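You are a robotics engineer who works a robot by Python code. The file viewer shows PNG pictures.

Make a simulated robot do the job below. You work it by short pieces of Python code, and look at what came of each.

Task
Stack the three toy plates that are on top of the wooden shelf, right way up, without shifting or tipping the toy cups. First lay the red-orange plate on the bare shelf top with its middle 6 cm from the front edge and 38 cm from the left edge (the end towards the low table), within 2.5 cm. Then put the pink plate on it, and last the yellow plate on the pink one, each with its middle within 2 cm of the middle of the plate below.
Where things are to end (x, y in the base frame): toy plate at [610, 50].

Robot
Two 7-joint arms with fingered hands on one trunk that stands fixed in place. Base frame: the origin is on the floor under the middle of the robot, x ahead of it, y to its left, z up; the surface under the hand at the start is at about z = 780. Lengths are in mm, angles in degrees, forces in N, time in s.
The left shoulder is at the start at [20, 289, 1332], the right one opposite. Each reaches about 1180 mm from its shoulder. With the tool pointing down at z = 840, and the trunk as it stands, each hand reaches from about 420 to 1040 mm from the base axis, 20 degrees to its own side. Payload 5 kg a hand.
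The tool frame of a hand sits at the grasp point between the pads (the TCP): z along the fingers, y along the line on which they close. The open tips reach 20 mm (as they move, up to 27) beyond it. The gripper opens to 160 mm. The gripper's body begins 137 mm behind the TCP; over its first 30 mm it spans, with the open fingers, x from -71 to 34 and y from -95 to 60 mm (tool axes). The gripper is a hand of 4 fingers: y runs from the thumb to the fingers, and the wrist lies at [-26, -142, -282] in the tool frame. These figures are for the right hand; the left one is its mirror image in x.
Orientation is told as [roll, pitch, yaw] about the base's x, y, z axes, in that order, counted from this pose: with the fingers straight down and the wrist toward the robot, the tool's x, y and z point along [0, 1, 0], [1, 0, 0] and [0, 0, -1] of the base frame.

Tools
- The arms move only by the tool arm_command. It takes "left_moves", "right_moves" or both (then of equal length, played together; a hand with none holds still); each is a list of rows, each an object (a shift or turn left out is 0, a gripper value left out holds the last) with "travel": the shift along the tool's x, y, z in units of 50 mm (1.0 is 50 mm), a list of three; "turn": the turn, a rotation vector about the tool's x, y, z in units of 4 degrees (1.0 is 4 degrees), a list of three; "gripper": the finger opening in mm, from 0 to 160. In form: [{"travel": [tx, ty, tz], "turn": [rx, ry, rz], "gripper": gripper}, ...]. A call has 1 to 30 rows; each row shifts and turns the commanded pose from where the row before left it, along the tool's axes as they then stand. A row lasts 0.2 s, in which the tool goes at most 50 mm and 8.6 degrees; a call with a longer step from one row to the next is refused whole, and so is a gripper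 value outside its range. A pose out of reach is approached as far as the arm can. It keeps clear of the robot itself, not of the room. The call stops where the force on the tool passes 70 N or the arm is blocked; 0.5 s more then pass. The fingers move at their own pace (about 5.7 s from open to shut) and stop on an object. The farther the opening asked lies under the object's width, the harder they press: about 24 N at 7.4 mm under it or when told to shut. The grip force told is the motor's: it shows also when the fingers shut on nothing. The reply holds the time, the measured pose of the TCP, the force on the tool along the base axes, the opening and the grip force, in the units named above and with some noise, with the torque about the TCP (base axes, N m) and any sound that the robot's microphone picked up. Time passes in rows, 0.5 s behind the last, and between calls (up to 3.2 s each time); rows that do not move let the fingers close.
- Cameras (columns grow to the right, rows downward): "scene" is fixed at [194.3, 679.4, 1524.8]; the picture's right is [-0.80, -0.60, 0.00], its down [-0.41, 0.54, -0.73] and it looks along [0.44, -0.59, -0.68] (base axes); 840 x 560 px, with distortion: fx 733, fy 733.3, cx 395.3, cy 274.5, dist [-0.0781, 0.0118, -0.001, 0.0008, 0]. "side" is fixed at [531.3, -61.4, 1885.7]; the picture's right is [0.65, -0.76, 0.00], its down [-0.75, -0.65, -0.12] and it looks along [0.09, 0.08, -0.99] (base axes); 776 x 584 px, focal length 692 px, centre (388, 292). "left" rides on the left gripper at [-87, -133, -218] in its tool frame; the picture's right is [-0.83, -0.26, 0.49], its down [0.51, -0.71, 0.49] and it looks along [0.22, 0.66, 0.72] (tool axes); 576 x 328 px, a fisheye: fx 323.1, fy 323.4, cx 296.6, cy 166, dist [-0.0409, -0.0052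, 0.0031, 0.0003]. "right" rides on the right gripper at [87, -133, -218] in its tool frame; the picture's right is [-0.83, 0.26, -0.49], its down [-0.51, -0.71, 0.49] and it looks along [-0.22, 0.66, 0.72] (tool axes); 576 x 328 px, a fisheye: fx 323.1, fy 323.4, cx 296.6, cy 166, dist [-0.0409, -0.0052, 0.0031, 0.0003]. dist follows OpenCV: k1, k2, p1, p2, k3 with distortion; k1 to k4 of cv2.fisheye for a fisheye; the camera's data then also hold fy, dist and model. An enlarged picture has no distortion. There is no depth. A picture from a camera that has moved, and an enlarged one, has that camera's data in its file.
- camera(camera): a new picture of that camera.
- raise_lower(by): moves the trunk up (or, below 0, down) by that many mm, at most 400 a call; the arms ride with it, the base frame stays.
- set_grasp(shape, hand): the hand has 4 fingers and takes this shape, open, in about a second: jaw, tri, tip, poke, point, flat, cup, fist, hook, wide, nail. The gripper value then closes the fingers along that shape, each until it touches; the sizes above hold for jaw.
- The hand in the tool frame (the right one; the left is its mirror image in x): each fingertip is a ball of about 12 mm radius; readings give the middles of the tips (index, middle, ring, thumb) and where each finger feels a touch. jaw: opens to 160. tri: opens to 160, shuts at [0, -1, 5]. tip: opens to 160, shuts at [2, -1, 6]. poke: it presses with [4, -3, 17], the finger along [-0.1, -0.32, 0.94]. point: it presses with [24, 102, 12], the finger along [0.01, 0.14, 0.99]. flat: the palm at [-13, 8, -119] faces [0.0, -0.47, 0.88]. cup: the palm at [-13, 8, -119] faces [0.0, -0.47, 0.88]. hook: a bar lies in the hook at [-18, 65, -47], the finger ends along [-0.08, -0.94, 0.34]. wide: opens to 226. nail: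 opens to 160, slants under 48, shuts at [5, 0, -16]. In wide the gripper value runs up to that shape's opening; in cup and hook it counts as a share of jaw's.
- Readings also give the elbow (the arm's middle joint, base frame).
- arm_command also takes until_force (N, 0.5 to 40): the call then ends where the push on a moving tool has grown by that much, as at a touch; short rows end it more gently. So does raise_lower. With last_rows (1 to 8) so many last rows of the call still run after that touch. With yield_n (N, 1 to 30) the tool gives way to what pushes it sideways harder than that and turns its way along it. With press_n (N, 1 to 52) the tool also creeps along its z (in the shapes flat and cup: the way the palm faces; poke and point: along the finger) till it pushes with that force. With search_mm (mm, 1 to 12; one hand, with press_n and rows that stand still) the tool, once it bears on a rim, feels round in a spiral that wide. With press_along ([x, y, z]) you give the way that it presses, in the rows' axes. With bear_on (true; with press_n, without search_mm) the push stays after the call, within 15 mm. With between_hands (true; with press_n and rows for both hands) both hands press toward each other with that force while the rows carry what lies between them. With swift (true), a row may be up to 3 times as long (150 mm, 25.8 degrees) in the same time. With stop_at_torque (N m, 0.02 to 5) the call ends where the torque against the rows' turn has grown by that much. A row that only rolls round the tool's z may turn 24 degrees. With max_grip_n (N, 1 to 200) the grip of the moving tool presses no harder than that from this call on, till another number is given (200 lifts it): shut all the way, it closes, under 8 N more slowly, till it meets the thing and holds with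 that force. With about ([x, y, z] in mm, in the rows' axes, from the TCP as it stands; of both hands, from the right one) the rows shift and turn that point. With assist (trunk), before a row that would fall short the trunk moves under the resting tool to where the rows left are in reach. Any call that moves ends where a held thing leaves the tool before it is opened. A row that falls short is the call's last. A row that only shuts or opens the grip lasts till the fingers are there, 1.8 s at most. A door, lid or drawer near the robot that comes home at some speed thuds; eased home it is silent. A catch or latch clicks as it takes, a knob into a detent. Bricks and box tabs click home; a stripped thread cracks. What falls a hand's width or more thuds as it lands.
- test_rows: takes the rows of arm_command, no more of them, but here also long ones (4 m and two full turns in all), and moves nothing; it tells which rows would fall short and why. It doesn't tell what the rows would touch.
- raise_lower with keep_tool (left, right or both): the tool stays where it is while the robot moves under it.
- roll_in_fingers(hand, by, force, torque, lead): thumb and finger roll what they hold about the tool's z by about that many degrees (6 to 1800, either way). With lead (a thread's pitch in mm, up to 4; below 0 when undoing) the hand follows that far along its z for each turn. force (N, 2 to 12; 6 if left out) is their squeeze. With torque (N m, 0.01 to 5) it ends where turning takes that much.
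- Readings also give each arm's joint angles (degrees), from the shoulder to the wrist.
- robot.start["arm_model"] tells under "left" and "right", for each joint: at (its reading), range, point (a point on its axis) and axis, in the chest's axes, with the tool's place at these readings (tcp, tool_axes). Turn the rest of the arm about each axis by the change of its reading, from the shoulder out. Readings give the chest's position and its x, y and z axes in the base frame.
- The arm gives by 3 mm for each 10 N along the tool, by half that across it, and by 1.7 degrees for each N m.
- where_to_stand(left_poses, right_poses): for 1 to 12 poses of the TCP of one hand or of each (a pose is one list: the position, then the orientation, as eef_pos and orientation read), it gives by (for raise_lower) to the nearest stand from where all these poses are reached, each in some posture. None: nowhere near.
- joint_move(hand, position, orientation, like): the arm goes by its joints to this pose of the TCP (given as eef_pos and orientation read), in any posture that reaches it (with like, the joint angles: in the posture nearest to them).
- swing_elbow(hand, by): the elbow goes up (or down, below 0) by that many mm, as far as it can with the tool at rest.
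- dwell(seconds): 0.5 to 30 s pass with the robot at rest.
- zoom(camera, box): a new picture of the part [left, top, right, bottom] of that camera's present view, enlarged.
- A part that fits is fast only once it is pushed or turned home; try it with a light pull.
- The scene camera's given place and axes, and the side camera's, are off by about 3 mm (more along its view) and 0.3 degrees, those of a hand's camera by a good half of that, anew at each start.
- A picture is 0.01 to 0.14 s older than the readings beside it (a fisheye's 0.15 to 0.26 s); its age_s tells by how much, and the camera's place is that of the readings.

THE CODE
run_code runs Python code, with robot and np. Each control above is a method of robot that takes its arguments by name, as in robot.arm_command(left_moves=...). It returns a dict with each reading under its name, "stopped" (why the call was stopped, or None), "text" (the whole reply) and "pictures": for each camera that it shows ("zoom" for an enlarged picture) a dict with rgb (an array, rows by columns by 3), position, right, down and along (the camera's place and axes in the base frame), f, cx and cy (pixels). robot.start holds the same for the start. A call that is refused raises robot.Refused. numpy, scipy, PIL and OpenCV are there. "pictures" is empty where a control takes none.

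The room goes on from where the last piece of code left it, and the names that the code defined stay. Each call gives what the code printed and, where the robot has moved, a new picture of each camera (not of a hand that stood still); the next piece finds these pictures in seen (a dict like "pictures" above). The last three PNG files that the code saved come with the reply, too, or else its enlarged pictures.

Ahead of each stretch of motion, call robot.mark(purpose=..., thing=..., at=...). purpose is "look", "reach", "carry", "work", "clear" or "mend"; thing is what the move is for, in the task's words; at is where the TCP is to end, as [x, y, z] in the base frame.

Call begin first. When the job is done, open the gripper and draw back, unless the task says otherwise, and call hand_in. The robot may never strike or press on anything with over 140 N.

Request:
begin()

```text
The code runs in /workdir/runs/start0.
time: 0.0
left_eef_pos: [652.4, 465.2, 951.1]
left_orientation: [-0.1, 0.1, -0.1]
left_ft_force: [1.0, -0.4, 0.1]
left_torque: [0.0, 0.0, -0.02]
left_grip_width: 159.8
left_grip_force: 0.1
left_shape: jaw
left_fingertips: [[-10.8, 90.0, 4.9], [18.9, 91.8, 5.7], [48.2, 93.3, 0.7], [0.3, -92.6, 2.5]]
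left_joint angles: [138.0, 24.1, -10.8, 114.0, -24.0, 15.6, -2.4]
left_elbow: [318.9, 477.4, 1612.2]
right_eef_pos: [784.0, -13.3, 1041.4]
right_orientation: [0.1, 0.1, 0.0]
right_ft_force: [-0.3, -0.4, 0.5]
right_torque: [-0.02, -0.01, -0.01]
right_grip_width: 159.5
right_grip_force: 0.1
right_shape: jaw
right_fingertips: [[11.0, 91.0, 5.2], [-19.2, 91.8, 5.8], [-48.2, 93.0, -0.2], [0.3, -93.7, 2.9]]
right_joint angles: [124.6, 4.1, 38.9, 89.9, 85.7, 38.7, -90.8]
right_elbow: [403.5, -298.6, 1561.0]
trunk travel left (down, up): [-334.0, 356.0]
chest position: [10.4, 2.9, 1331.1]
chest axes: [[1.0, -0.0002, -0.0082], [0.0002, 1.0, -0.0025], [0.0082, 0.0025, 1.0]]
at 0 s; pictures: scene, right, left, side
```

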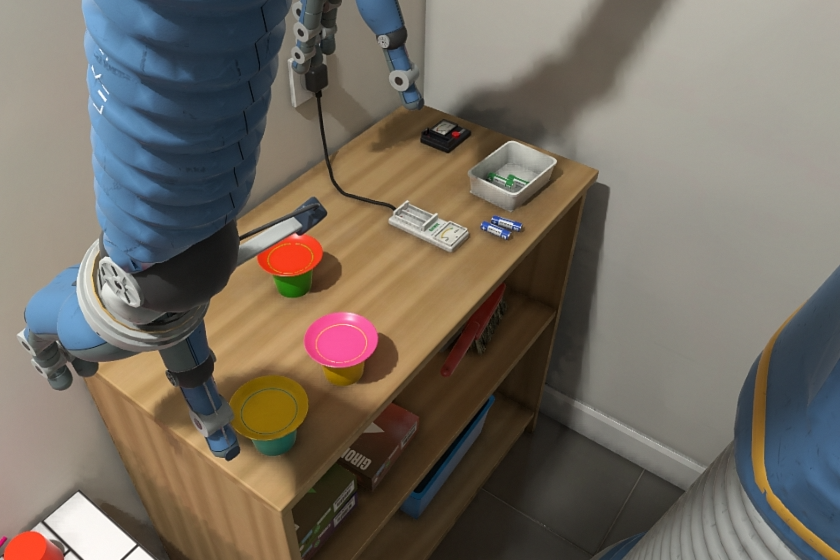

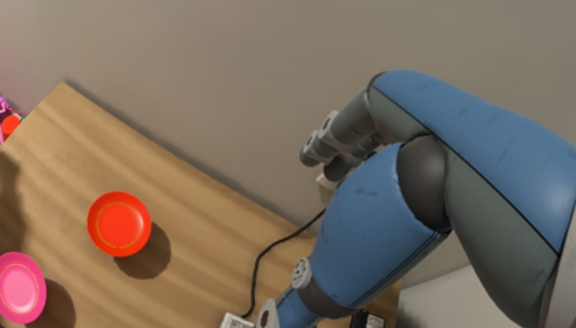

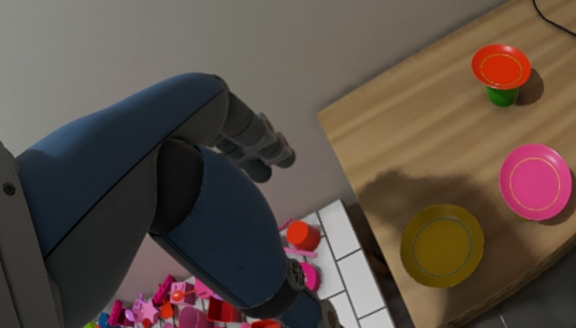

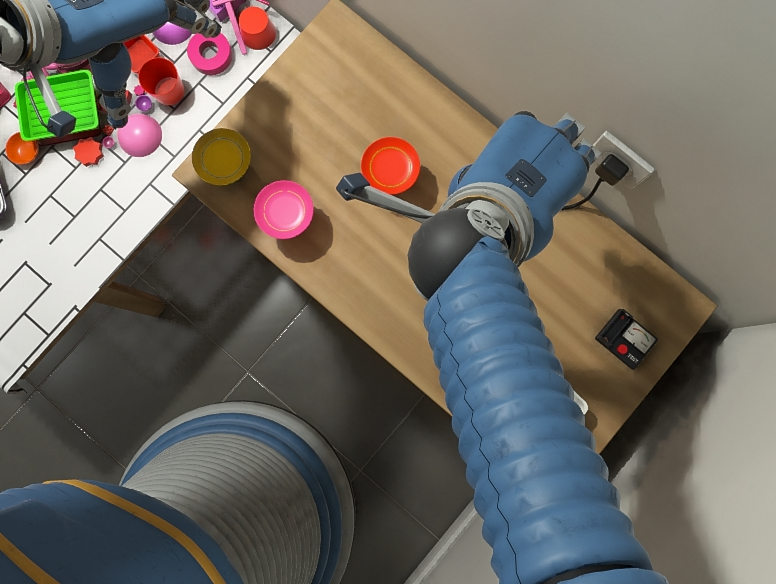

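```python
import cv2, json
from PIL import Image
st=robot.start
print(st.keys())
for k,p in st['pictures'].items():
    print(k,{a:(b if a!='rgb' else b.shape) for a,b in p.items()})
print(st['arm_model'])
z1=robot.zoom(camera='scene',box=[210,300,410,470])['pictures']['zoom']
z2=robot.zoom(camera='scene',box=[230,210,370,310])['pictures']['zoom']
z3=robot.zoom(camera='side',box=[160,100,440,270])['pictures']['zoom']
for z in (z1,z2,z3): print({a:(b if a!='rgb' else b.shape) for a,b in z.items()})
```

```text
dict_keys(['stopped', 'text', 'time', 'left_eef_pos', 'left_orientation', 'left_ft_force', 'left_torque', 'left_grip_width', 'left_grip_force', 'left_shape', 'left_fingertips', 'left_joint angles', 'left_elbow', 'right_eef_pos', 'right_orientation', 'right_ft_force', 'right_torque', 'right_grip_width', 'right_grip_force', 'right_shape', 'right_fingertips', 'right_joint angles', 'right_elbow', 'trunk travel left (down, up)', 'chest position', 'chest axes', 'pictures', 'arm_model'])
scene {'position': array([ 194.3,  679.4, 1524.8]), 'right': array([-0.7991, -0.6012,  0.    ]), 'down': array([-0.4079,  0.5421, -0.7347]), 'along': array([ 0.4417, -0.587 , -0.6784]), 'f': 733.0, 'cx': 395.3, 'cy': 274.5, 'fy': 733.3, 'dist': array([-0.0781,  0.0118, -0.001 ,  0.0008,  0.    ]), 'model': 'radial', 'age_s': 0.024, 'rgb': (560, 840, 3)}
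right {'position': array([ 652.2,   72.2, 1259.3]), 'right': array([ 0.2586, -0.8344,  0.4866]), 'down': array([-0.7106, -0.5056, -0.4893]), 'along': array([ 0.6543, -0.2193, -0.7237]), 'f': 323.1, 'cx': 296.6, 'cy': 166.0, 'fy': 323.4, 'dist': array([-0.0409, -0.0052,  0.0031,  0.0003]), 'model': 'fisheye', 'age_s': 0.212, 'rgb': (328, 576, 3)}
left {'position': array([ 518.7,  378.3, 1169.6]), 'right': array([-0.2591, -0.8355, -0.4846]), 'down': array([-0.71  ,  0.5049, -0.4909]), 'along': array([ 0.6548,  0.2169, -0.724 ]), 'f': 323.1, 'cx': 296.6, 'cy': 166.0, 'fy': 323.4, 'dist': array([-0.0409, -0.0052,  0.0031,  0.0003]), 'model': 'fisheye', 'age_s': 0.192, 'rgb': (328, 576, 3)}
side {'position': array([ 531.3,  -61.4, 1885.7]), 'right': array([ 0.6508, -0.7592,  0.    ]), 'down': array([-0.7537, -0.6461, -0.1209]), 'along': array([ 0.0918,  0.0787, -0.9927]), 'f': 691.5, 'cx': 388.0, 'cy': 292.0, 'age_s': 0.035, 'rgb': (584, 776, 3)}
{'left': {'at': [138.03, 24.1, -10.8, 113.99, -23.98, 15.57, -2.4], 'range': [[-66.0, 170.0], [-23.0, 147.0], [-147.0, 147.0], [2.0, 144.0], [-164.0, 164.0], [-115.0, 115.0], [-172.0, 172.0]], 'point': [[9.0, 204.9, 1.5], [9.0, 285.7, 1.7], [90.2, 340.3, 93.6], [303.2, 473.6, 283.4], [382.2, 487.9, 173.0], [488.9, 485.8, -86.7], [522.6, 486.0, -130.1]], 'axis': [[0.0, -1.0, -0.0025], [-0.749, -0.0017, 0.6626], [-0.6048, -0.4066, -0.6847], [-0.4061, 0.8971, -0.174], [-0.3799, 0.0075, 0.925], [0.0333, -0.9992, 0.0218], [-0.614, -0.0033, 0.7893]], 'slides': [False, False, False, False, False, False, False], 'tcp': [635.6, 460.5, -366.5], 'tool_axes': [[-0.0003, 1.0, 0.0039], [0.9999, 0.0002, 0.0154], [0.0154, 0.0039, -0.9999]]}, 'right': {'at': [124.57, 4.15, 38.91, 89.86, 85.69, 38.71, -90.82], 'range': [[-66.0, 170.0], [-23.0, 147.0],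 [-147.0, 147.0], [2.0, 144.0], [-164.0, 164.0], [-115.0, 115.0], [-172.0, 172.0]], 'point': [[9.0, -211.6, 0.5], [9.0, -292.4, 0.3], [118.6, -302.3, 77.1], [391.0, -303.6, 235.2], [483.4, -223.3, 174.7], [619.8, -47.1, 4.1], [653.6, -46.9, -39.4]], 'axis': [[0.0, -1.0, -0.0025], [0.5741, 0.0021, -0.8187], [0.8166, -0.0737, 0.5725], [-0.3146, 0.7747, 0.5485], [0.4859, 0.6278, -0.6081], [-0.7895, 0.0169, -0.6135], [0.6136, 0.0033, -0.7896]], 'slides': [False, False, False, False, False, False, False], 'tcp': [766.4, -19.5, -275.6], 'tool_axes': [[0.0, 1.0, 0.0042], [0.9999, -0.0001, 0.0149], [0.0149, 0.0042, -0.9999]]}}
{'position': array([ 194.3,  679.4, 1524.8]), 'right': array([-0.7991, -0.6012,  0.    ]), 'down': array([-0.4079,  0.5421, -0.7347]), 'along': array([ 0.4417, -0.587 , -0.6784]), 'f': 2400.6, 'cx': 702.9, 'cy': -83.7, 'age_s': 0.024, 'rgb': (564, 840, 3)}
{'position': array([ 194.3,  679.4, 1524.8]), 'right': array([-0.7991, -0.6012,  0.    ]), 'down': array([-0.4079,  0.5421, -0.7347]), 'along': array([ 0.4417, -0.587 , -0.6784]), 'f': 4120.3, 'cx': 957.7, 'cy': 363.8, 'age_s': 0.024, 'rgb': (564, 840, 3)}
{'position': array([ 531.3,  -61.4, 1885.7]), 'right': array([ 0.6508, -0.7592,  0.    ]), 'down': array([-0.7537, -0.6461, -0.1209]), 'along': array([ 0.0918,  0.0787, -0.9927]), 'f': 1916.4, 'cx': 631.9, 'cy': 588.5, 'age_s': 0.035, 'rgb': (584, 776, 3)}
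at 0 s; pictures: 002_zoom.png, 003_zoom.png, 004_zoom.png
```

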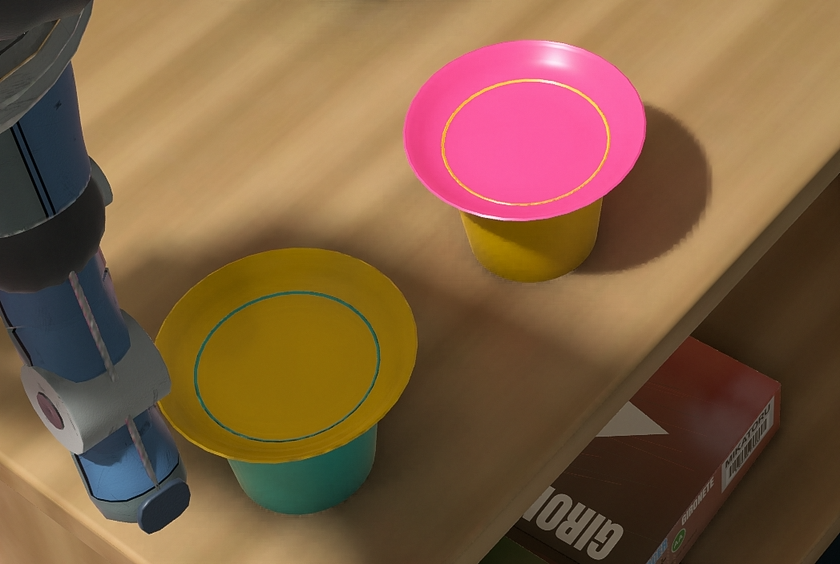

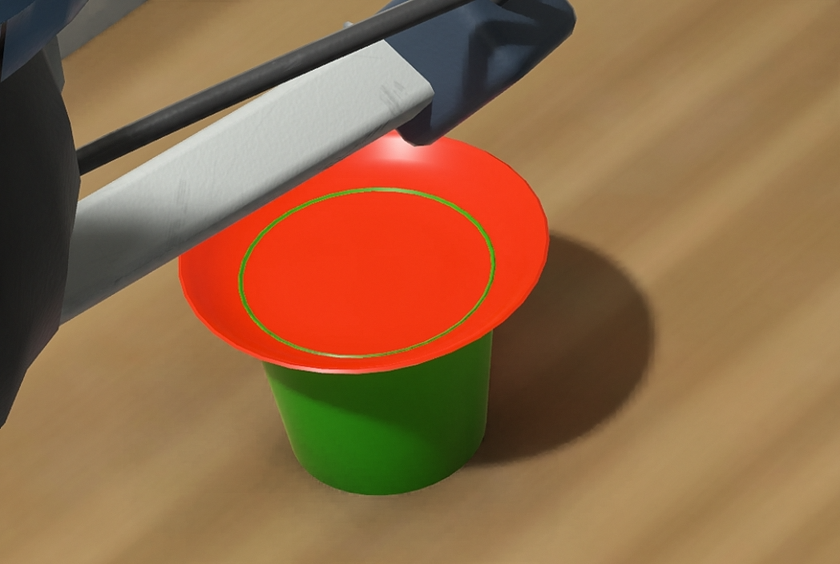

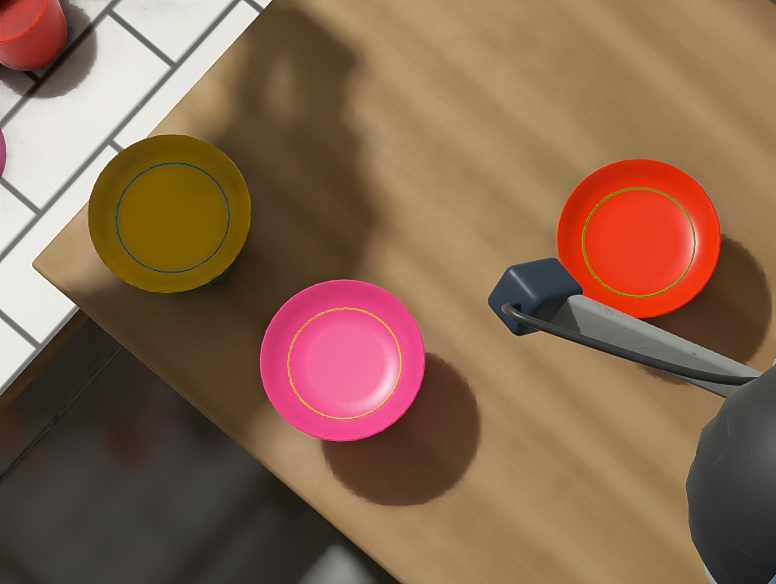

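```python
from scipy.optimize import least_squares
def ray(p,u,v):
    u=np.atleast_1d(np.array(u,float)); v=np.atleast_1d(np.array(v,float))
    fy=p.get('fy',p['f'])
    K=np.array([[p['f'],0,p['cx']],[0,fy,p['cy']],[0,0,1]])
    pts=np.stack([u,v],-1).reshape(-1,1,2)
    m=p.get('model')
    if m=='fisheye': n=cv2.fisheye.undistortPoints(pts,K,np.array(p['dist'])).reshape(-1,2)
    elif m=='radial': n=cv2.undistortPoints(pts,K,np.array(p['dist'])).reshape(-1,2)
    else: n=np.stack([(u-p['cx'])/p['f'],(v-p['cy'])/fy],-1)
    d=n[:,:1]*p['right']+n[:,1:]*p['down']+p['along']
    return d/np.linalg.norm(d,axis=1,keepdims=True)
def onz(p,u,v,z):
    d=ray(p,u,v); t=(z-p['position'][2])/d[:,2]
    return (p['position']+d*t[:,None]).squeeze()
def proj(p,X):
    X=np.atleast_2d(np.array(X,float))-p['position']
    c=np.stack([X@p['right'],X@p['down'],X@p['along']],-1)
    fy=p.get('fy',p['f'])
    K=np.array([[p['f'],0,p['cx']],[0,fy,p['cy']],[0,0,1]])
    m=p.get('model')
    if m=='fisheye': return cv2.fisheye.projectPoints(c.reshape(-1,1,3),np.zeros(3),np.zeros(3),K,np.array(p['dist']))[0].reshape(-1,2)
    d=np.array(p['dist']) if m=='radial' else np.zeros(5)
    return cv2.projectPoints(c.reshape(-1,1,3),np.zeros(3),np.zeros(3),K,d)[0].reshape(-1,2)
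def tri(obs):
    A=np.zeros((3,3));b=np.zeros(3)
    for p,u,v in obs:
        d=ray(p,u,v)[0];M=np.eye(3)-np.outer(d,d);A+=M;b+=M@p['position']
    X=np.linalg.solve(A,b)
    return X,[np.linalg.norm(np.cross(X-p['position'],ray(p,u,v)[0])).round(1) for p,u,v in obs]
P=st['pictures']
Z={}
for name,(cam,u,v,w) in dict(ys=('side',221,157,130),ps=('side',283,210,130),rs=('side',390,165,130),yc=('scene',268,418,150),pc=('scene',341,350,150),rc=('scene',290,263,150)).items():
    h=w*0.7
    Z[name]=robot.zoom(camera=cam,box=[int(u-w/2),int(v-h/2),int(u+w/2),int(v+h/2)])['pictures']['zoom']
for name,(cam,u,v,w) in dict(c1s=('side',175,176,130),c2s=('side',335,45,130),c3s=('side',700,305,130),c1c=('scene',285,505,140),c4c=('scene',597,172,140),c3c=('scene',420,103,140),c2c=('scene',90,378,140)).items():
    h=w*0.667
    Z[name]=robot.zoom(camera=cam,box=[int(u-w/2),int(v-h/2),int(u+w/2),int(v+h/2)])['pictures']['zoom']
def sheet(names,fn,nc=2):
    ims=[Z[n]['rgb'] for n in names]
    H=max(i.shape[0] for i in ims);W=max(i.shape[1] for i in ims)
    nr=(len(ims)+nc-1)//nc
    S=np.zeros((H*nr,W*nc,3),np.uint8)
    for k,i in enumerate(ims): S[(k//nc)*H:(k//nc)*H+i.shape[0],(k%nc)*W:(k%nc)*W+i.shape[1]]=i
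    Image.fromarray(S).save(fn); print(fn,W,H)
sheet(['ys','yc','ps','pc'],'a.png'); sheet(['c1s','c1c','c2s','c4c'],'b.png'); sheet(['c3s','c3c','rs','rc'],'c.png')
```

```text
a.png 840 584
b.png 840 584
c.png 840 584
at 0 s; pictures: a.png, b.png, c.png
```

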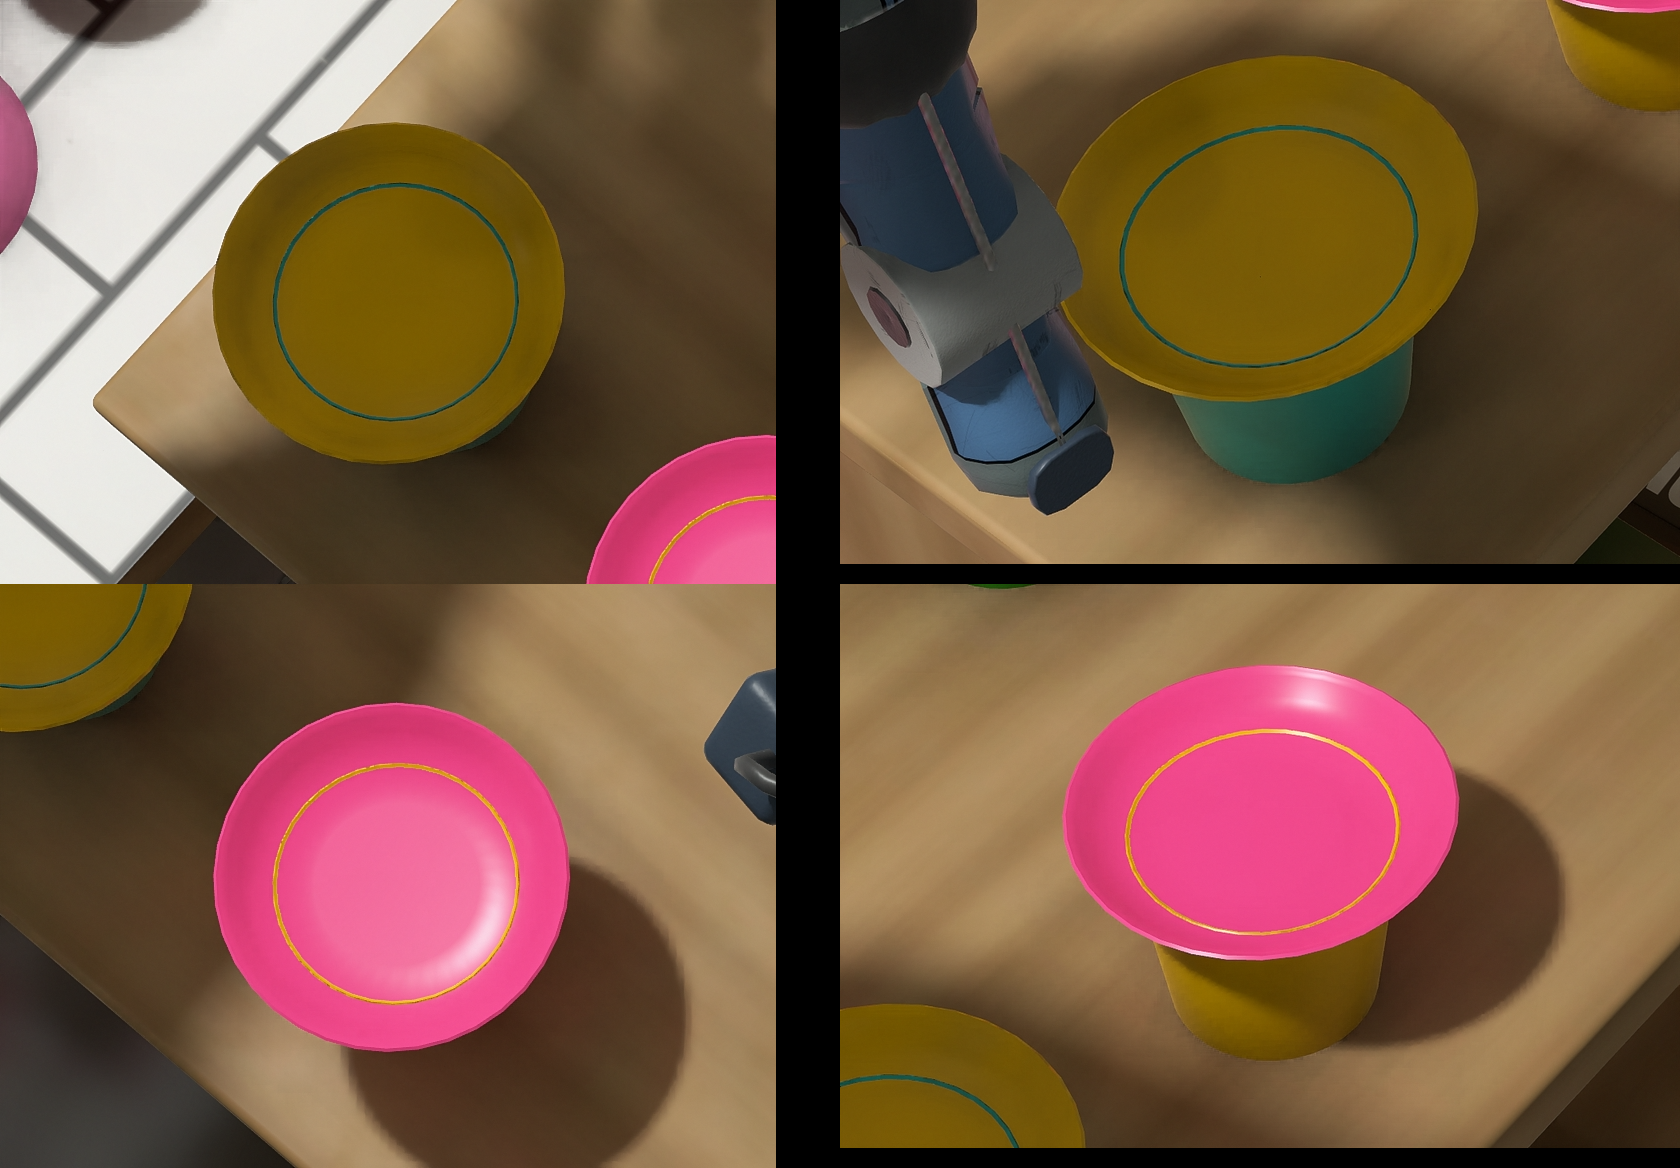

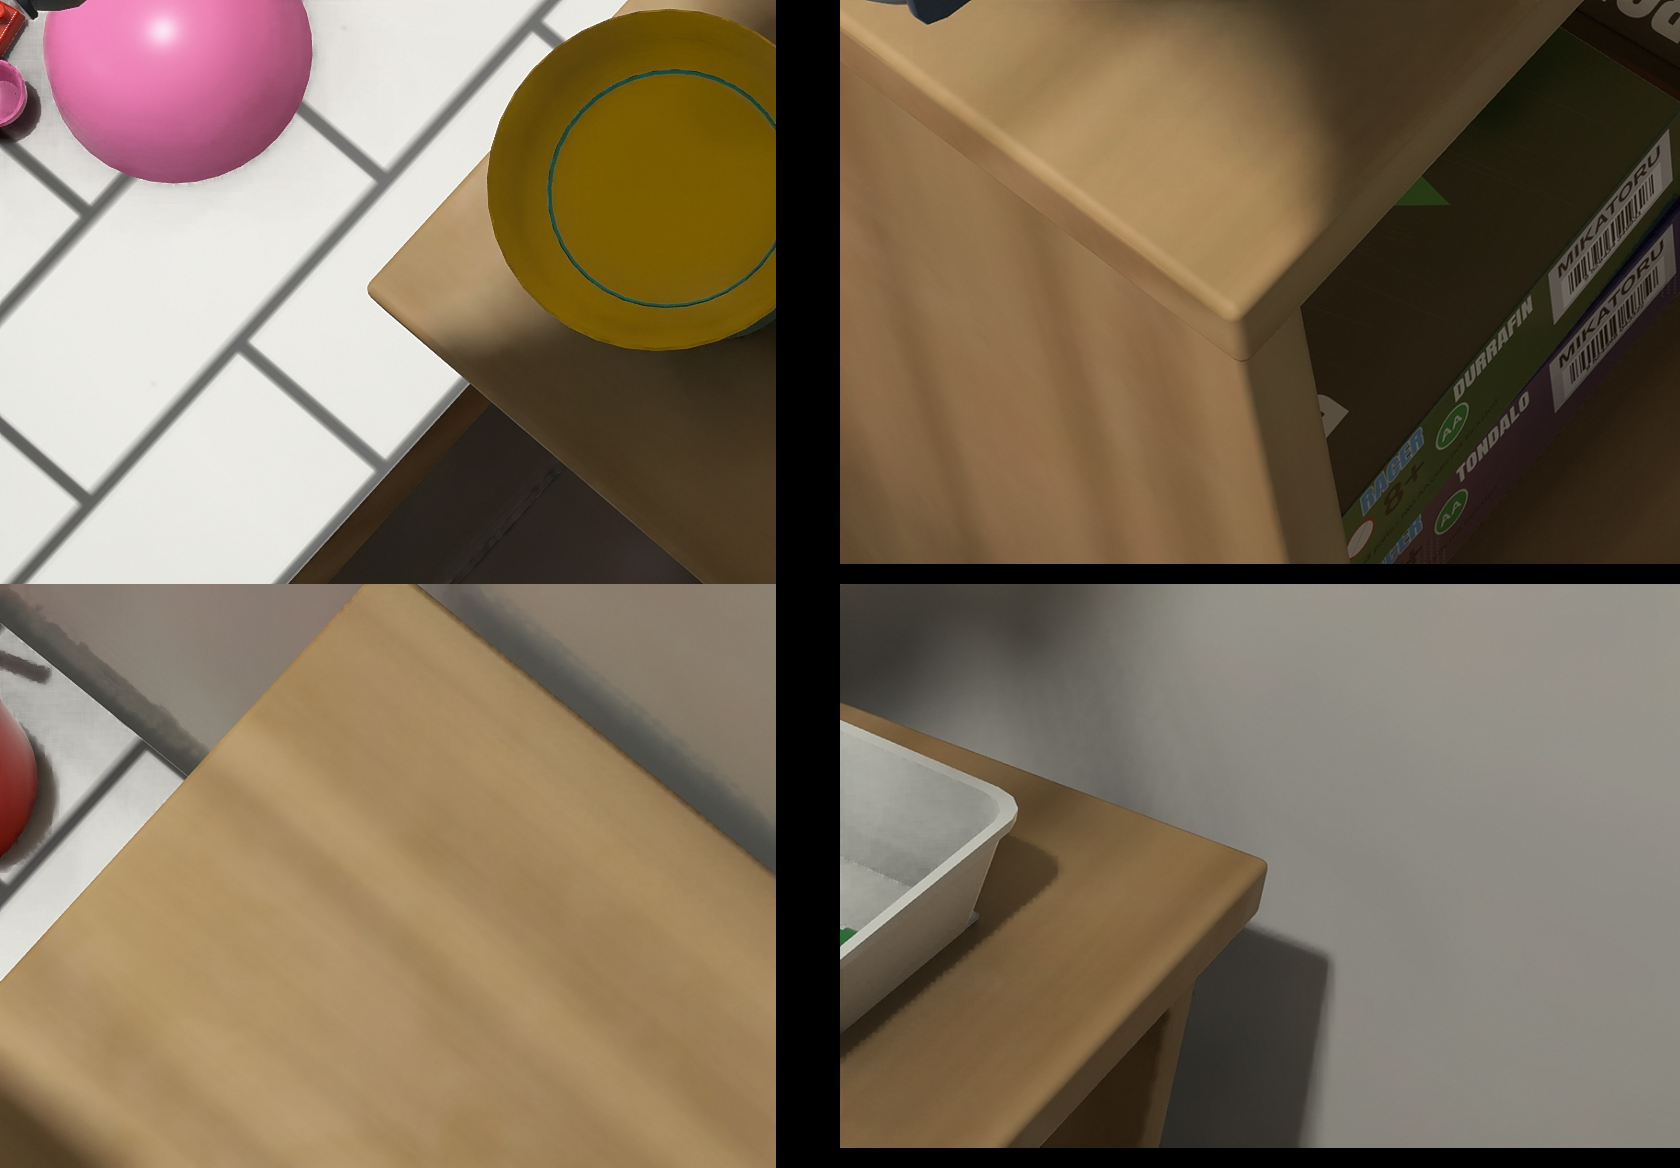

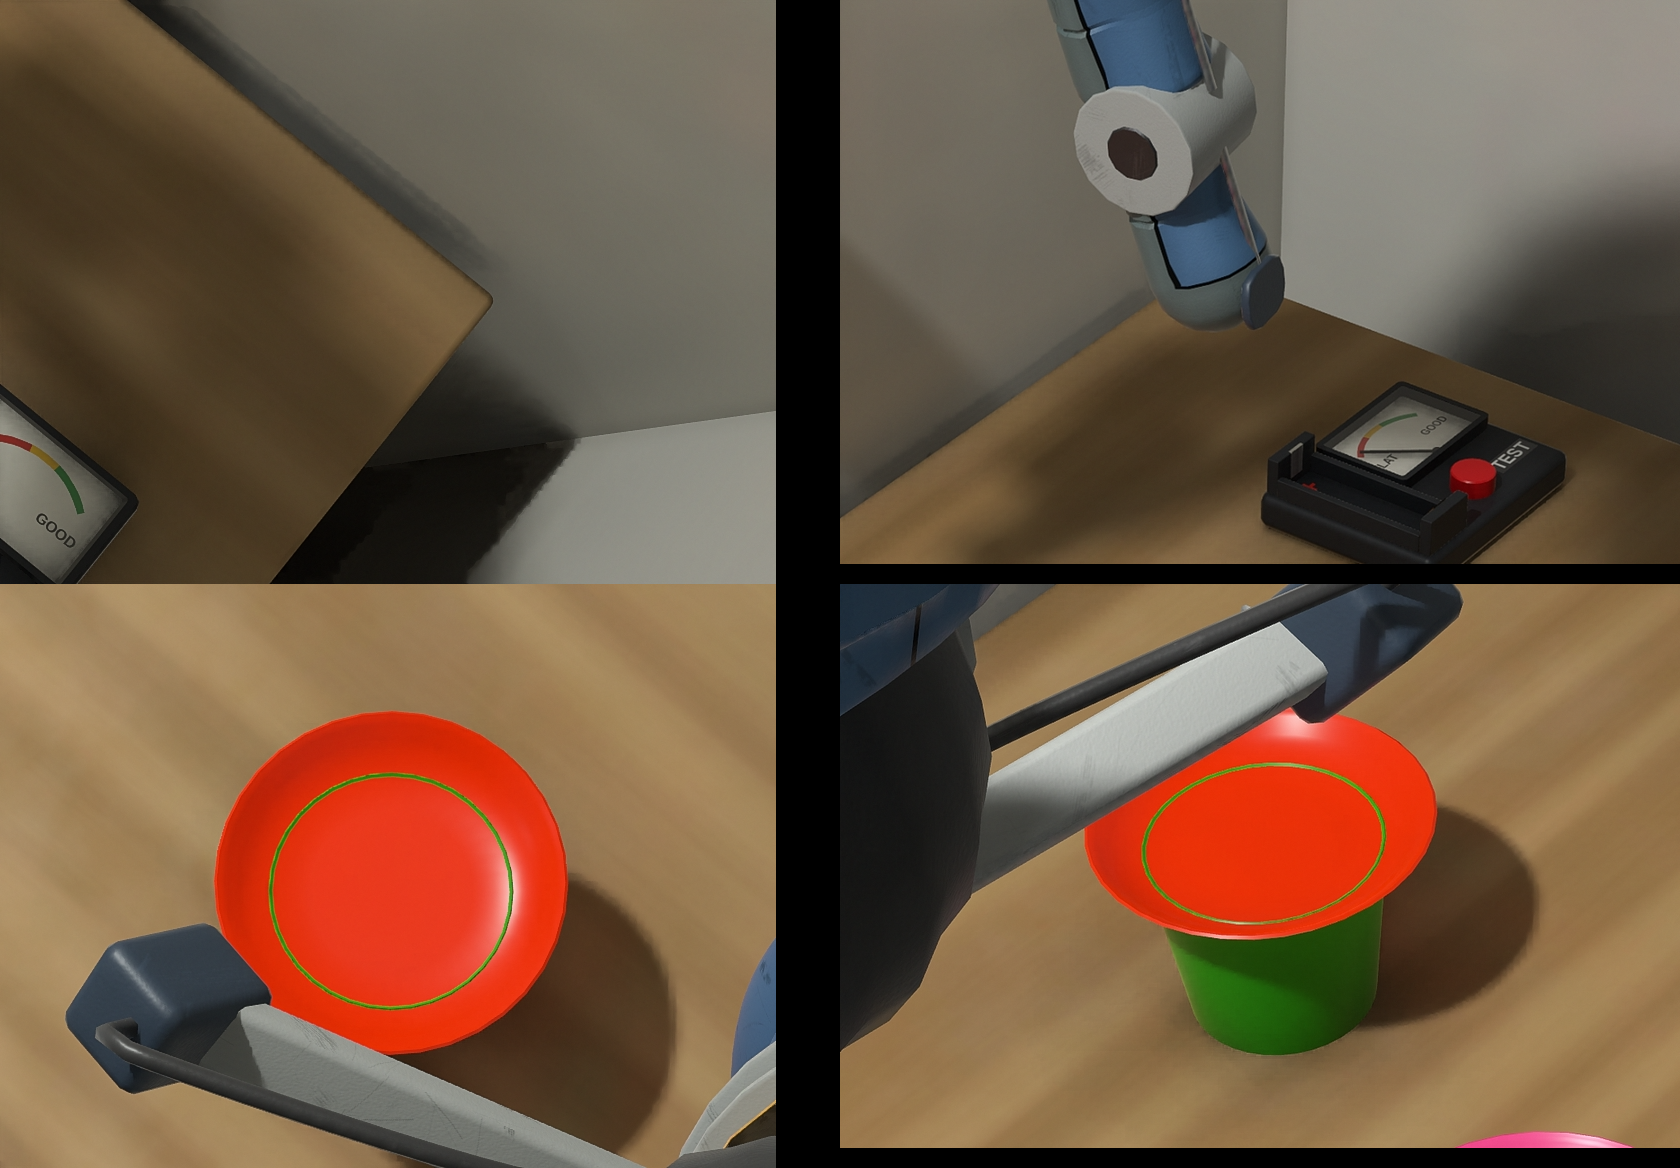

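```python
def fitcircle(obs,x0,fixz=None,fixr=None):
    # obs: list of (pic, pts)
    def res(x):
        z=x[2] if fixz is None else fixz
        r=x[3] if fixr is None else fixr
        out=[]
        for p,pts in obs:
            pts=np.array(pts,float)
            W=np.atleast_2d(onz(p,pts[:,0],pts[:,1],z))
            out.append(np.linalg.norm(W[:,:2]-x[:2],axis=1)-r)
        return np.concatenate(out)
    s=least_squares(res,x0,loss='soft_l1',f_scale=0.5)
    return s.x.round(1),np.sqrt(np.mean(s.fun**2)).round(2)
def sh(pts,dx,dy): return [(a-dx,b-dy) for a,b in pts]
rim=dict(
 y=[(Z['ys'],[(213,292),(565,290),(393,123),(385,463)]),(Z['yc'],sh([(1293,56),(1478,205),(1243,401),(1061,205)],840,0))],
 p=[(Z['ps'],sh([(214,876),(570,877),(393,703),(388,1051)],0,584)),(Z['pc'],sh([(1063,820),(1459,803),(1272,665),(1252,960)],840,584))],
 r=[(Z['rs'],sh([(215,882),(568,882),(391,711),(405,1054)],0,584)),(Z['rc'],sh([(1085,838),(1437,812),(1250,939),(1340,714)],840,584))])
ring=dict(
 y=[(Z['ys'],[(275,302),(517,299),(398,184),(392,420)]),(Z['yc'],sh([(1288,127),(1416,230),(1250,366),(1122,262)],840,0))],
 p=[(Z['ps'],sh([(275,884),(517,882),(397,765),(395,1002)],0,584)),(Z['pc'],sh([(1128,838),(1398,826),(1270,731),(1256,934)],840,584))],
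 r=[(Z['rs'],sh([(271,891),(512,891),(391,775),(391,1008)],0,584)),(Z['rc'],sh([(1144,852),(1384,835),(1276,764),(1252,923)],840,584))])
for k in 'rpy':
    print(k,fitcircle(rim[k],[650,250,840,42]),fitcircle(ring[k],[650,250,840,30]))
print('corner FL',tri([(Z['c1s'],366,290),(Z['c1c'],1240-840,322)]))
for z in (775,780,785):
    print(z,onz(Z['c1s'],366,290,z).round(1),onz(Z['c1c'],400,322,z).round(1),'FR',onz(Z['c4c'],1269-840,863-584,z).round(1),'BR',onz(Z['c3s'],495,299,z).round(1),'BL',onz(Z['c2s'],385,-22,z).round(1))
    print('  front',onz(Z['c1s'],700,580,z).round(1),onz(P['side'],440,400,z).round(1))
    print('  cups',fitcircle([(Z['rc'],sh([(1195,1018),(1222,1045),(1275,1055),(1335,1040),(1370,1008)],840,584))],[750,170,z,22],fixz=z),
     fitcircle([(Z['pc'],sh([(1180,1020),(1215,1050),(1270,1061),(1335,1043),(1370,1008)],840,584))],[620,250,z,22],fixz=z),
     fitcircle([(Z['yc'],sh([(1198,445),(1235,475),(1285,484),(1360,460),(1400,415)],840,0))],[620,350,z,22],fixz=z))
Z['rR']=robot.zoom(camera='right',box=[60,180,190,290])['pictures']['zoom']
Z['rL']=robot.zoom(camera='left',box=[450,30,560,120])['pictures']['zoom']
Z['ypL']=robot.zoom(camera='left',box=[380,130,576,310])['pictures']['zoom']
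for n in ('rR','rL','ypL'): print(Z[n]['rgb'].shape,Z[n]['f'])
```

```text
r (array([780.3, 146.7, 846. ,  46.1]), np.float64(0.43)) (array([2717.6, 1811.1, 1534.4, 2769.9]), np.float64(5.27))
p (array([620.2, 226.3, 844.6,  46.1]), np.float64(0.23)) (array([620.1, 226.4, 836.8,  31.6]), np.float64(0.21))
y (array([619.9, 356.5, 843.1,  45.9]), np.float64(0.21)) (array([620.1, 356.7, 835.3,  32. ]), np.float64(0.16))
corner FL (array([548.09066254, 423.519214  , 777.45602863]), [np.float64(0.7), np.float64(0.7)])
775 [548.7 425.  775. ] [548.6 422.4 775. ] FR [ 555.2 -408.6  775. ] BR [ 963.7 -392.1  775. ] BL [960.6 426.9 775. ]
  front [548.2 299.8 775. ] [ 556.6 -148.5  775. ]
  cups (array([-90055. , 105356.4,    775. , 138986. ]), np.float64(7.53)) (array([-230168.6,  261956.3,     775. ,  348935.1]), np.float64(6.56)) (array([623.6, 354.4, 773. ,  25.7]), np.float64(0.06))
780 [548.6 422.8 780. ] [546.3 424.1 780. ] FR [ 552.8 -401.4  780. ] BR [ 961.8 -390.6  780. ] BL [958.7 424.7 780. ]
  front [548.1 298.2 780. ] [ 556.5 -148.1  780. ]
  cups (array([-197664.7,  229974.7,     780. ,  303630.7]), np.float64(7.47)) (array([621.7, 224.9, 783.4,  25.7]), np.float64(0.06)) (array([620.8, 356.6, 780. ,  25.5]), np.float64(0.06))
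785 [548.5 420.6 785. ] [543.9 425.8 785. ] FR [ 550.4 -394.1  785. ] BR [ 959.8 -389.2  785. ] BL [956.8 422.5 785. ]
  front [548.  296.5 785. ] [ 556.4 -147.7  785. ]
  cups (array([-214593.1,  249567. ,     785. ,  329518.1]), np.float64(7.42)) (array([618.9, 227.9, 784.5,  25.5]), np.float64(0.06)) (array([617.9, 358.8, 785. ,  25.4]), np.float64(0.06))
(576, 576, 3) 858.9
(576, 576, 3) 789.0
(576, 576, 3) 490.7
at 0 s; pictures: 018_zoom.png, 019_zoom.png, 020_zoom.png
```

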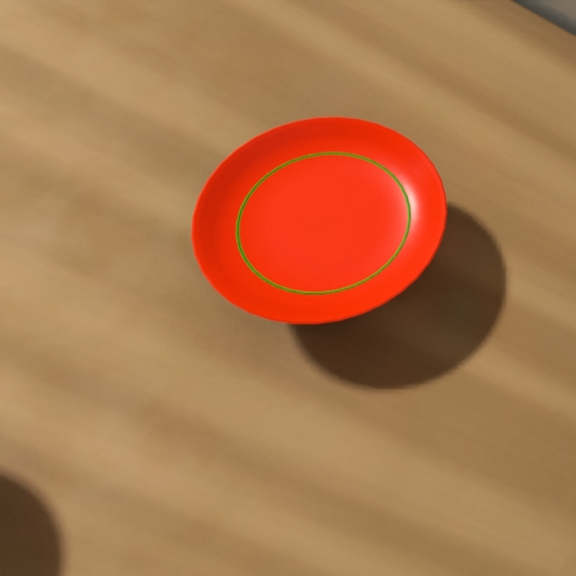

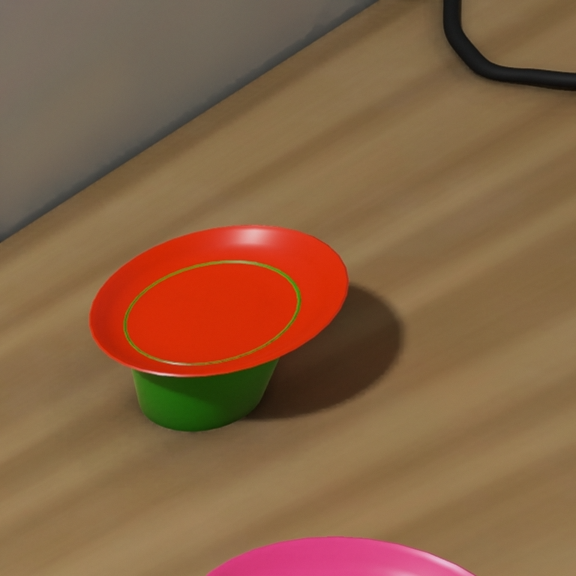

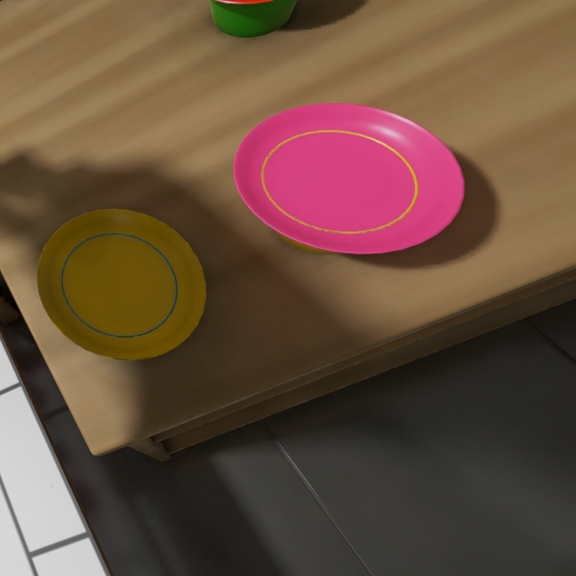

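```python
def edgepts(p,c,z,r,n=72,w=4.0,col=None):
    # sample radial profiles, find strongest colour edge near the predicted circle
    from scipy.ndimage import map_coordinates, gaussian_filter1d
    im=p['rgb'].astype(float); out=[]
    for a in np.linspace(0,2*np.pi,n,endpoint=False):
        rr=np.linspace(r-w,r+w,81)
        X=np.stack([c[0]+rr*np.cos(a),c[1]+rr*np.sin(a),np.full_like(rr,z)],-1)
        uv=proj(p,X)
        if uv.min()<1 or uv[:,0].max()>im.shape[1]-2 or uv[:,1].max()>im.shape[0]-2: continue
        prof=np.stack([map_coordinates(im[...,k],[uv[:,1],uv[:,0]],order=1) for k in range(3)],-1)
        g=np.linalg.norm(gaussian_filter1d(prof,2,axis=0,order=1),axis=1)
        i=np.argmax(g)
        if 3<i<77: out.append(uv[i])
    return np.array(out)
hr=dict(r=[(Z['rR'],[(192,228),(447,208),(333,117),(308,324)]),(Z['rL'],[(90,316),(349,277),(258,226),(180,376)])],
 p=[(Z['ypL'],[(234,169),(465,188),(333,103),(362,254)])],
 y=[(Z['ypL'],[(37,282),(206,287),(116,209),(126,360)])])
print('red hands',fitcircle(hr['r'],[780,150,845,46]))
print('red R only r46',fitcircle(hr['r'][:1],[780,150,845,46],fixr=46),'L only',fitcircle(hr['r'][1:],[780,150,845,46],fixr=46))
for k in 'rpy':
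    c=dict(r=[780,150],p=[620,230],y=[620,360])[k]
    print(k,'all',fitcircle(rim[k]+hr[k],c+[845,46]))
    for o,nm in zip(rim[k]+hr[k],['side','scene','h1','h2']):
        print('   ',nm,fitcircle([o],c+[845,46],fixz=845))
print(fitcircle(ring['r'],[780,147,838,31]))
print('corner L cam',onz(Z['ypL'],92,458,780))
```

```text
red hands (array([780.3, 148.3, 840. ,  46.1]), np.float64(0.4))
red R only r46 (array([780. , 148.2, 842.2,  46. ]), np.float64(0.01)) L only (array([779.8, 148.1, 839.9,  46. ]), np.float64(0.21))
r all (array([780.4, 147.7, 842.3,  46.1]), np.float64(2.13))
    side (array([780.2, 146.7, 845. ,  45.9]), np.float64(0.06))
    scene (array([781.8, 146.1, 845. ,  46.4]), np.float64(0.2))
    h1 (array([779.1, 147.7, 844.4,  45.7]), np.float64(0.01))
    h2 (array([775.7, 151.6, 845.1,  45.3]), np.float64(0.2))
p all (array([620.2, 226.6, 844. ,  46. ]), np.float64(1.81))
    side (array([620.1, 226.2, 845. ,  45.9]), np.float64(0.02))
    scene (array([620. , 226.5, 845. ,  46.3]), np.float64(0.08))
    h1 (array([617.1, 230.5, 844.7,  45.5]), np.float64(0.04))
y all (array([619.8, 357. , 842.9,  45.9]), np.float64(1.39))
    side (array([619.8, 355.8, 844.9,  45.7]), np.float64(0.07))
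    scene (array([618.7, 357.5, 845. ,  46. ]), np.float64(0.21))
    h1 (array([616.9, 359.5, 844.9,  45.4]), np.float64(0.03))
(array([780.4, 146.8, 838.2,  31.6]), np.float64(0.43))
corner L cam [545.18225528 427.6793758  780.        ]
at 0 s; pictures: none, as the robot has not moved
```

```python
from scipy.spatial.transform import Rotation as Rot
R0=np.array([[0,1,0],[1,0,0],[0,0,-1]],float).T
def Rof(o): return Rot.from_euler('xyz',o,degrees=True).as_matrix()@R0
last=dict(st)
def upd(r):
    last.update({k:v for k,v in r.items() if k!='pictures'}); return r
def show(h):
    print('t',last['time'],'stopped',last['stopped'])
    for k in last:
        if k.startswith(h+'_'): print('  ',k,last[k])
    print('   tips base',tips(h).round(1).tolist())
def tips(h):
    return np.array(last[h+'_eef_pos'])+np.array(last[h+'_fingertips'])@Rof(last[h+'_orientation']).T
def path(h,wps,n,ori=None,grip=None,p0=None,o0=None,round_=25,hold=0):
    p0=np.array(last[h+'_eef_pos'] if p0 is None else p0,float)
    o0=last[h+'_orientation'] if o0 is None else o0
    pts=[p0]+[np.array(w,float) for w in wps]
    dense=[pts[0]]
    for i in range(1,len(pts)-1):
        a,b,c=pts[i-1],pts[i],pts[i+1]
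        la,lc=np.linalg.norm(b-a),np.linalg.norm(c-b)
        ra,rc=min(round_,la*0.5),min(round_*1.6,lc*0.5)
        s,e=b+(a-b)/la*ra,b+(c-b)/lc*rc
        for t in np.linspace(0,1,15): dense.append((1-t)**2*s+2*t*(1-t)*b+t*t*e)
    dense.append(pts[-1]); dense=np.array(dense)
    L=np.r_[0,np.cumsum(np.linalg.norm(np.diff(dense,axis=0),axis=1))]
    u=np.arange(n+1)/n; s=3*u**2-2*u**3
    Q=np.stack([np.interp(s*L[-1],L,dense[:,k]) for k in range(3)],-1)
    Ra=Rof(o0); rv=np.zeros(3) if ori is None else Rot.from_matrix(Ra.T@Rof(ori)).as_rotvec()
    rows=[]
    for i in range(n):
        Ri=Ra@Rot.from_rotvec(rv*s[i]).as_matrix()
        row={'travel':(Ri.T@(Q[i+1]-Q[i])/50).tolist(),'turn':(np.degrees(rv*(s[i+1]-s[i]))/4).tolist()}
        if grip is not None: row['gripper']=float(grip)
        rows.append(row)
    rows+=[{'travel':[0,0,0]} for _ in range(hold)]
    return rows
print(robot.test_rows(right_moves=path('right',[[780,150,900],[780,150,848],[780,150,890],[610,50,890],[610,50,797]],30,round_=2))['text'])
print(robot.test_rows(left_moves=path('left',[[620,227,900],[620,227,848],[620,227,890],[620,357,890],[620,357,848]],30,round_=2))['text'])
robot.mark(purpose='reach',thing='red-orange plate',at=[780,148,850])
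r=upd(robot.set_grasp(shape='tri',hand='right')); print(r['text'])
```

```text
every row is in reach
right fingertips at the last pose, as now bent (base frame): [[699.0, 59.0, 794.0], [700.0, 29.0, 793.0], [701.0, 0.0, 799.0], [515.0, 48.0, 796.0]]
every row is in reach
left fingertips at the last pose, as now bent (base frame): [[709.0, 345.0, 845.0], [710.0, 375.0, 844.0], [711.0, 404.0, 850.0], [525.0, 356.0, 847.0]]
time: 0.9
left_eef_pos: [652.0, 465.0, 951.1]
left_orientation: [-0.1, 0.1, -0.1]
left_ft_force: [1.1, 0.2, 0.5]
left_torque: [-0.01, 0.01, -0.01]
left_grip_width: 159.8
left_grip_force: 0.0
left_shape: jaw
left_fingertips: [[-10.8, 90.0, 4.9], [18.9, 91.8, 5.7], [48.2, 93.3, 0.7], [0.3, -92.6, 2.5]]
left_joint angles: [138.0, 24.2, -10.8, 114.0, -24.0, 15.5, -2.4]
left_elbow: [315.6, 475.7, 1610.0]
right_eef_pos: [783.7, -13.3, 1041.3]
right_orientation: [0.0, 0.2, 0.0]
right_ft_force: [-1.0, 0.7, -0.7]
right_torque: [0.01, -0.01, -0.02]
right_grip_width: 158.1
right_grip_force: 0.1
right_shape: tri
right_fingertips: [[14.9, 91.3, 5.2], [-15.2, 92.1, 5.5], [-45.3, -10.9, -83.9], [0.3, -93.7, 2.9]]
right_joint angles: [124.6, 4.1, 38.9, 89.8, 85.9, 38.8, -91.0]
right_elbow: [398.6, -300.9, 1563.6]
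trunk travel left (down, up): [-334.0, 356.0]
chest position: [10.2, 2.9, 1331.1]
chest axes: [[1.0, 0.0, -0.0081], [0.0, 1.0, -0.0025], [0.0081, 0.0025, 1.0]]
at 1 s; pictures: scene, side
```

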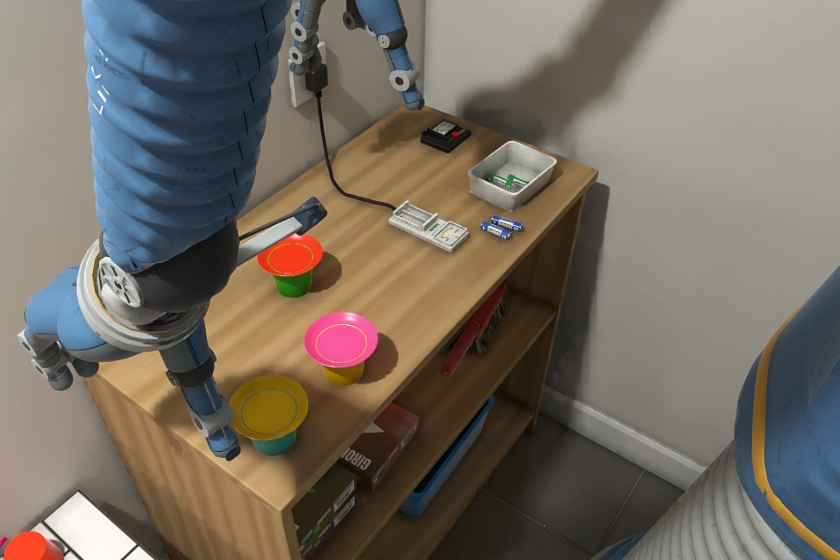

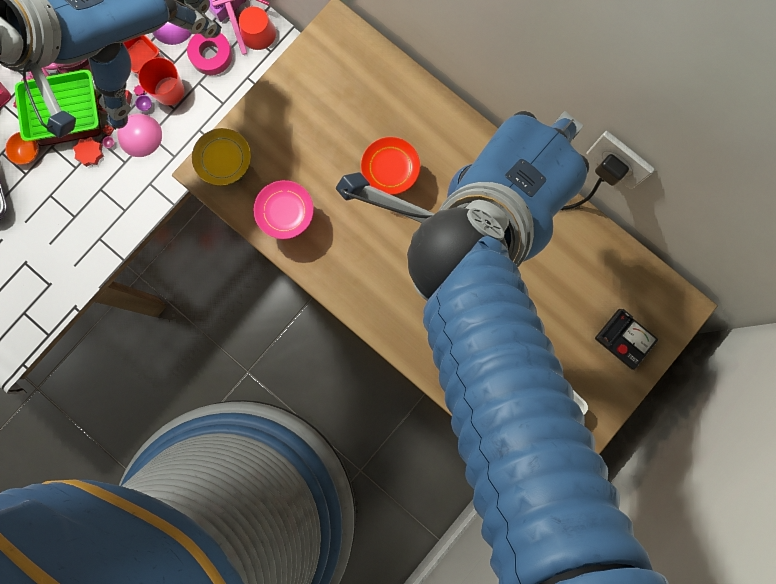

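```python
robot.mark(purpose='reach',thing='red-orange plate',at=[780,148,855])
r=upd(robot.arm_command(right_moves=path('right',[[780,148,940],[780,148,885]],11,grip=108,round_=60,hold=1)))
show('right')
Z['a']=robot.zoom(camera='scene',box=[200,160,400,310])['pictures']['zoom']
Z['b']=robot.zoom(camera='left',box=[440,0,570,120])['pictures']['zoom']
Z['c']=robot.zoom(camera='right',box=[190,100,400,328])['pictures']['zoom']
```

```text
t 4.6 stopped None
   right_eef_pos [779.1, 144.1, 886.6]
   right_orientation [0.0, 0.1, 0.0]
   right_ft_force [0.2, 0.2, -0.3]
   right_torque [-0.01, 0.0, 0.0]
   right_grip_width 105.4
   right_grip_force 0.1
   right_shape tri
   right_fingertips [[14.2, 66.0, 6.8], [-16.3, 65.4, 6.1], [-44.8, -10.9, -86.8], [0.3, -67.8, 4.2]]
   right_joint angles [104.9, -13.2, 41.1, 69.4, 79.7, 43.1, -83.1]
   right_elbow [441.2, -166.4, 1419.9]
   tips base [[845.1, 158.3, 879.7], [844.5, 127.8, 880.4], [768.4, 99.3, 973.4], [711.3, 144.4, 882.5]]
at 5 s; pictures: scene, right, side, 026_zoom.png, 027_zoom.png, 028_zoom.png
```

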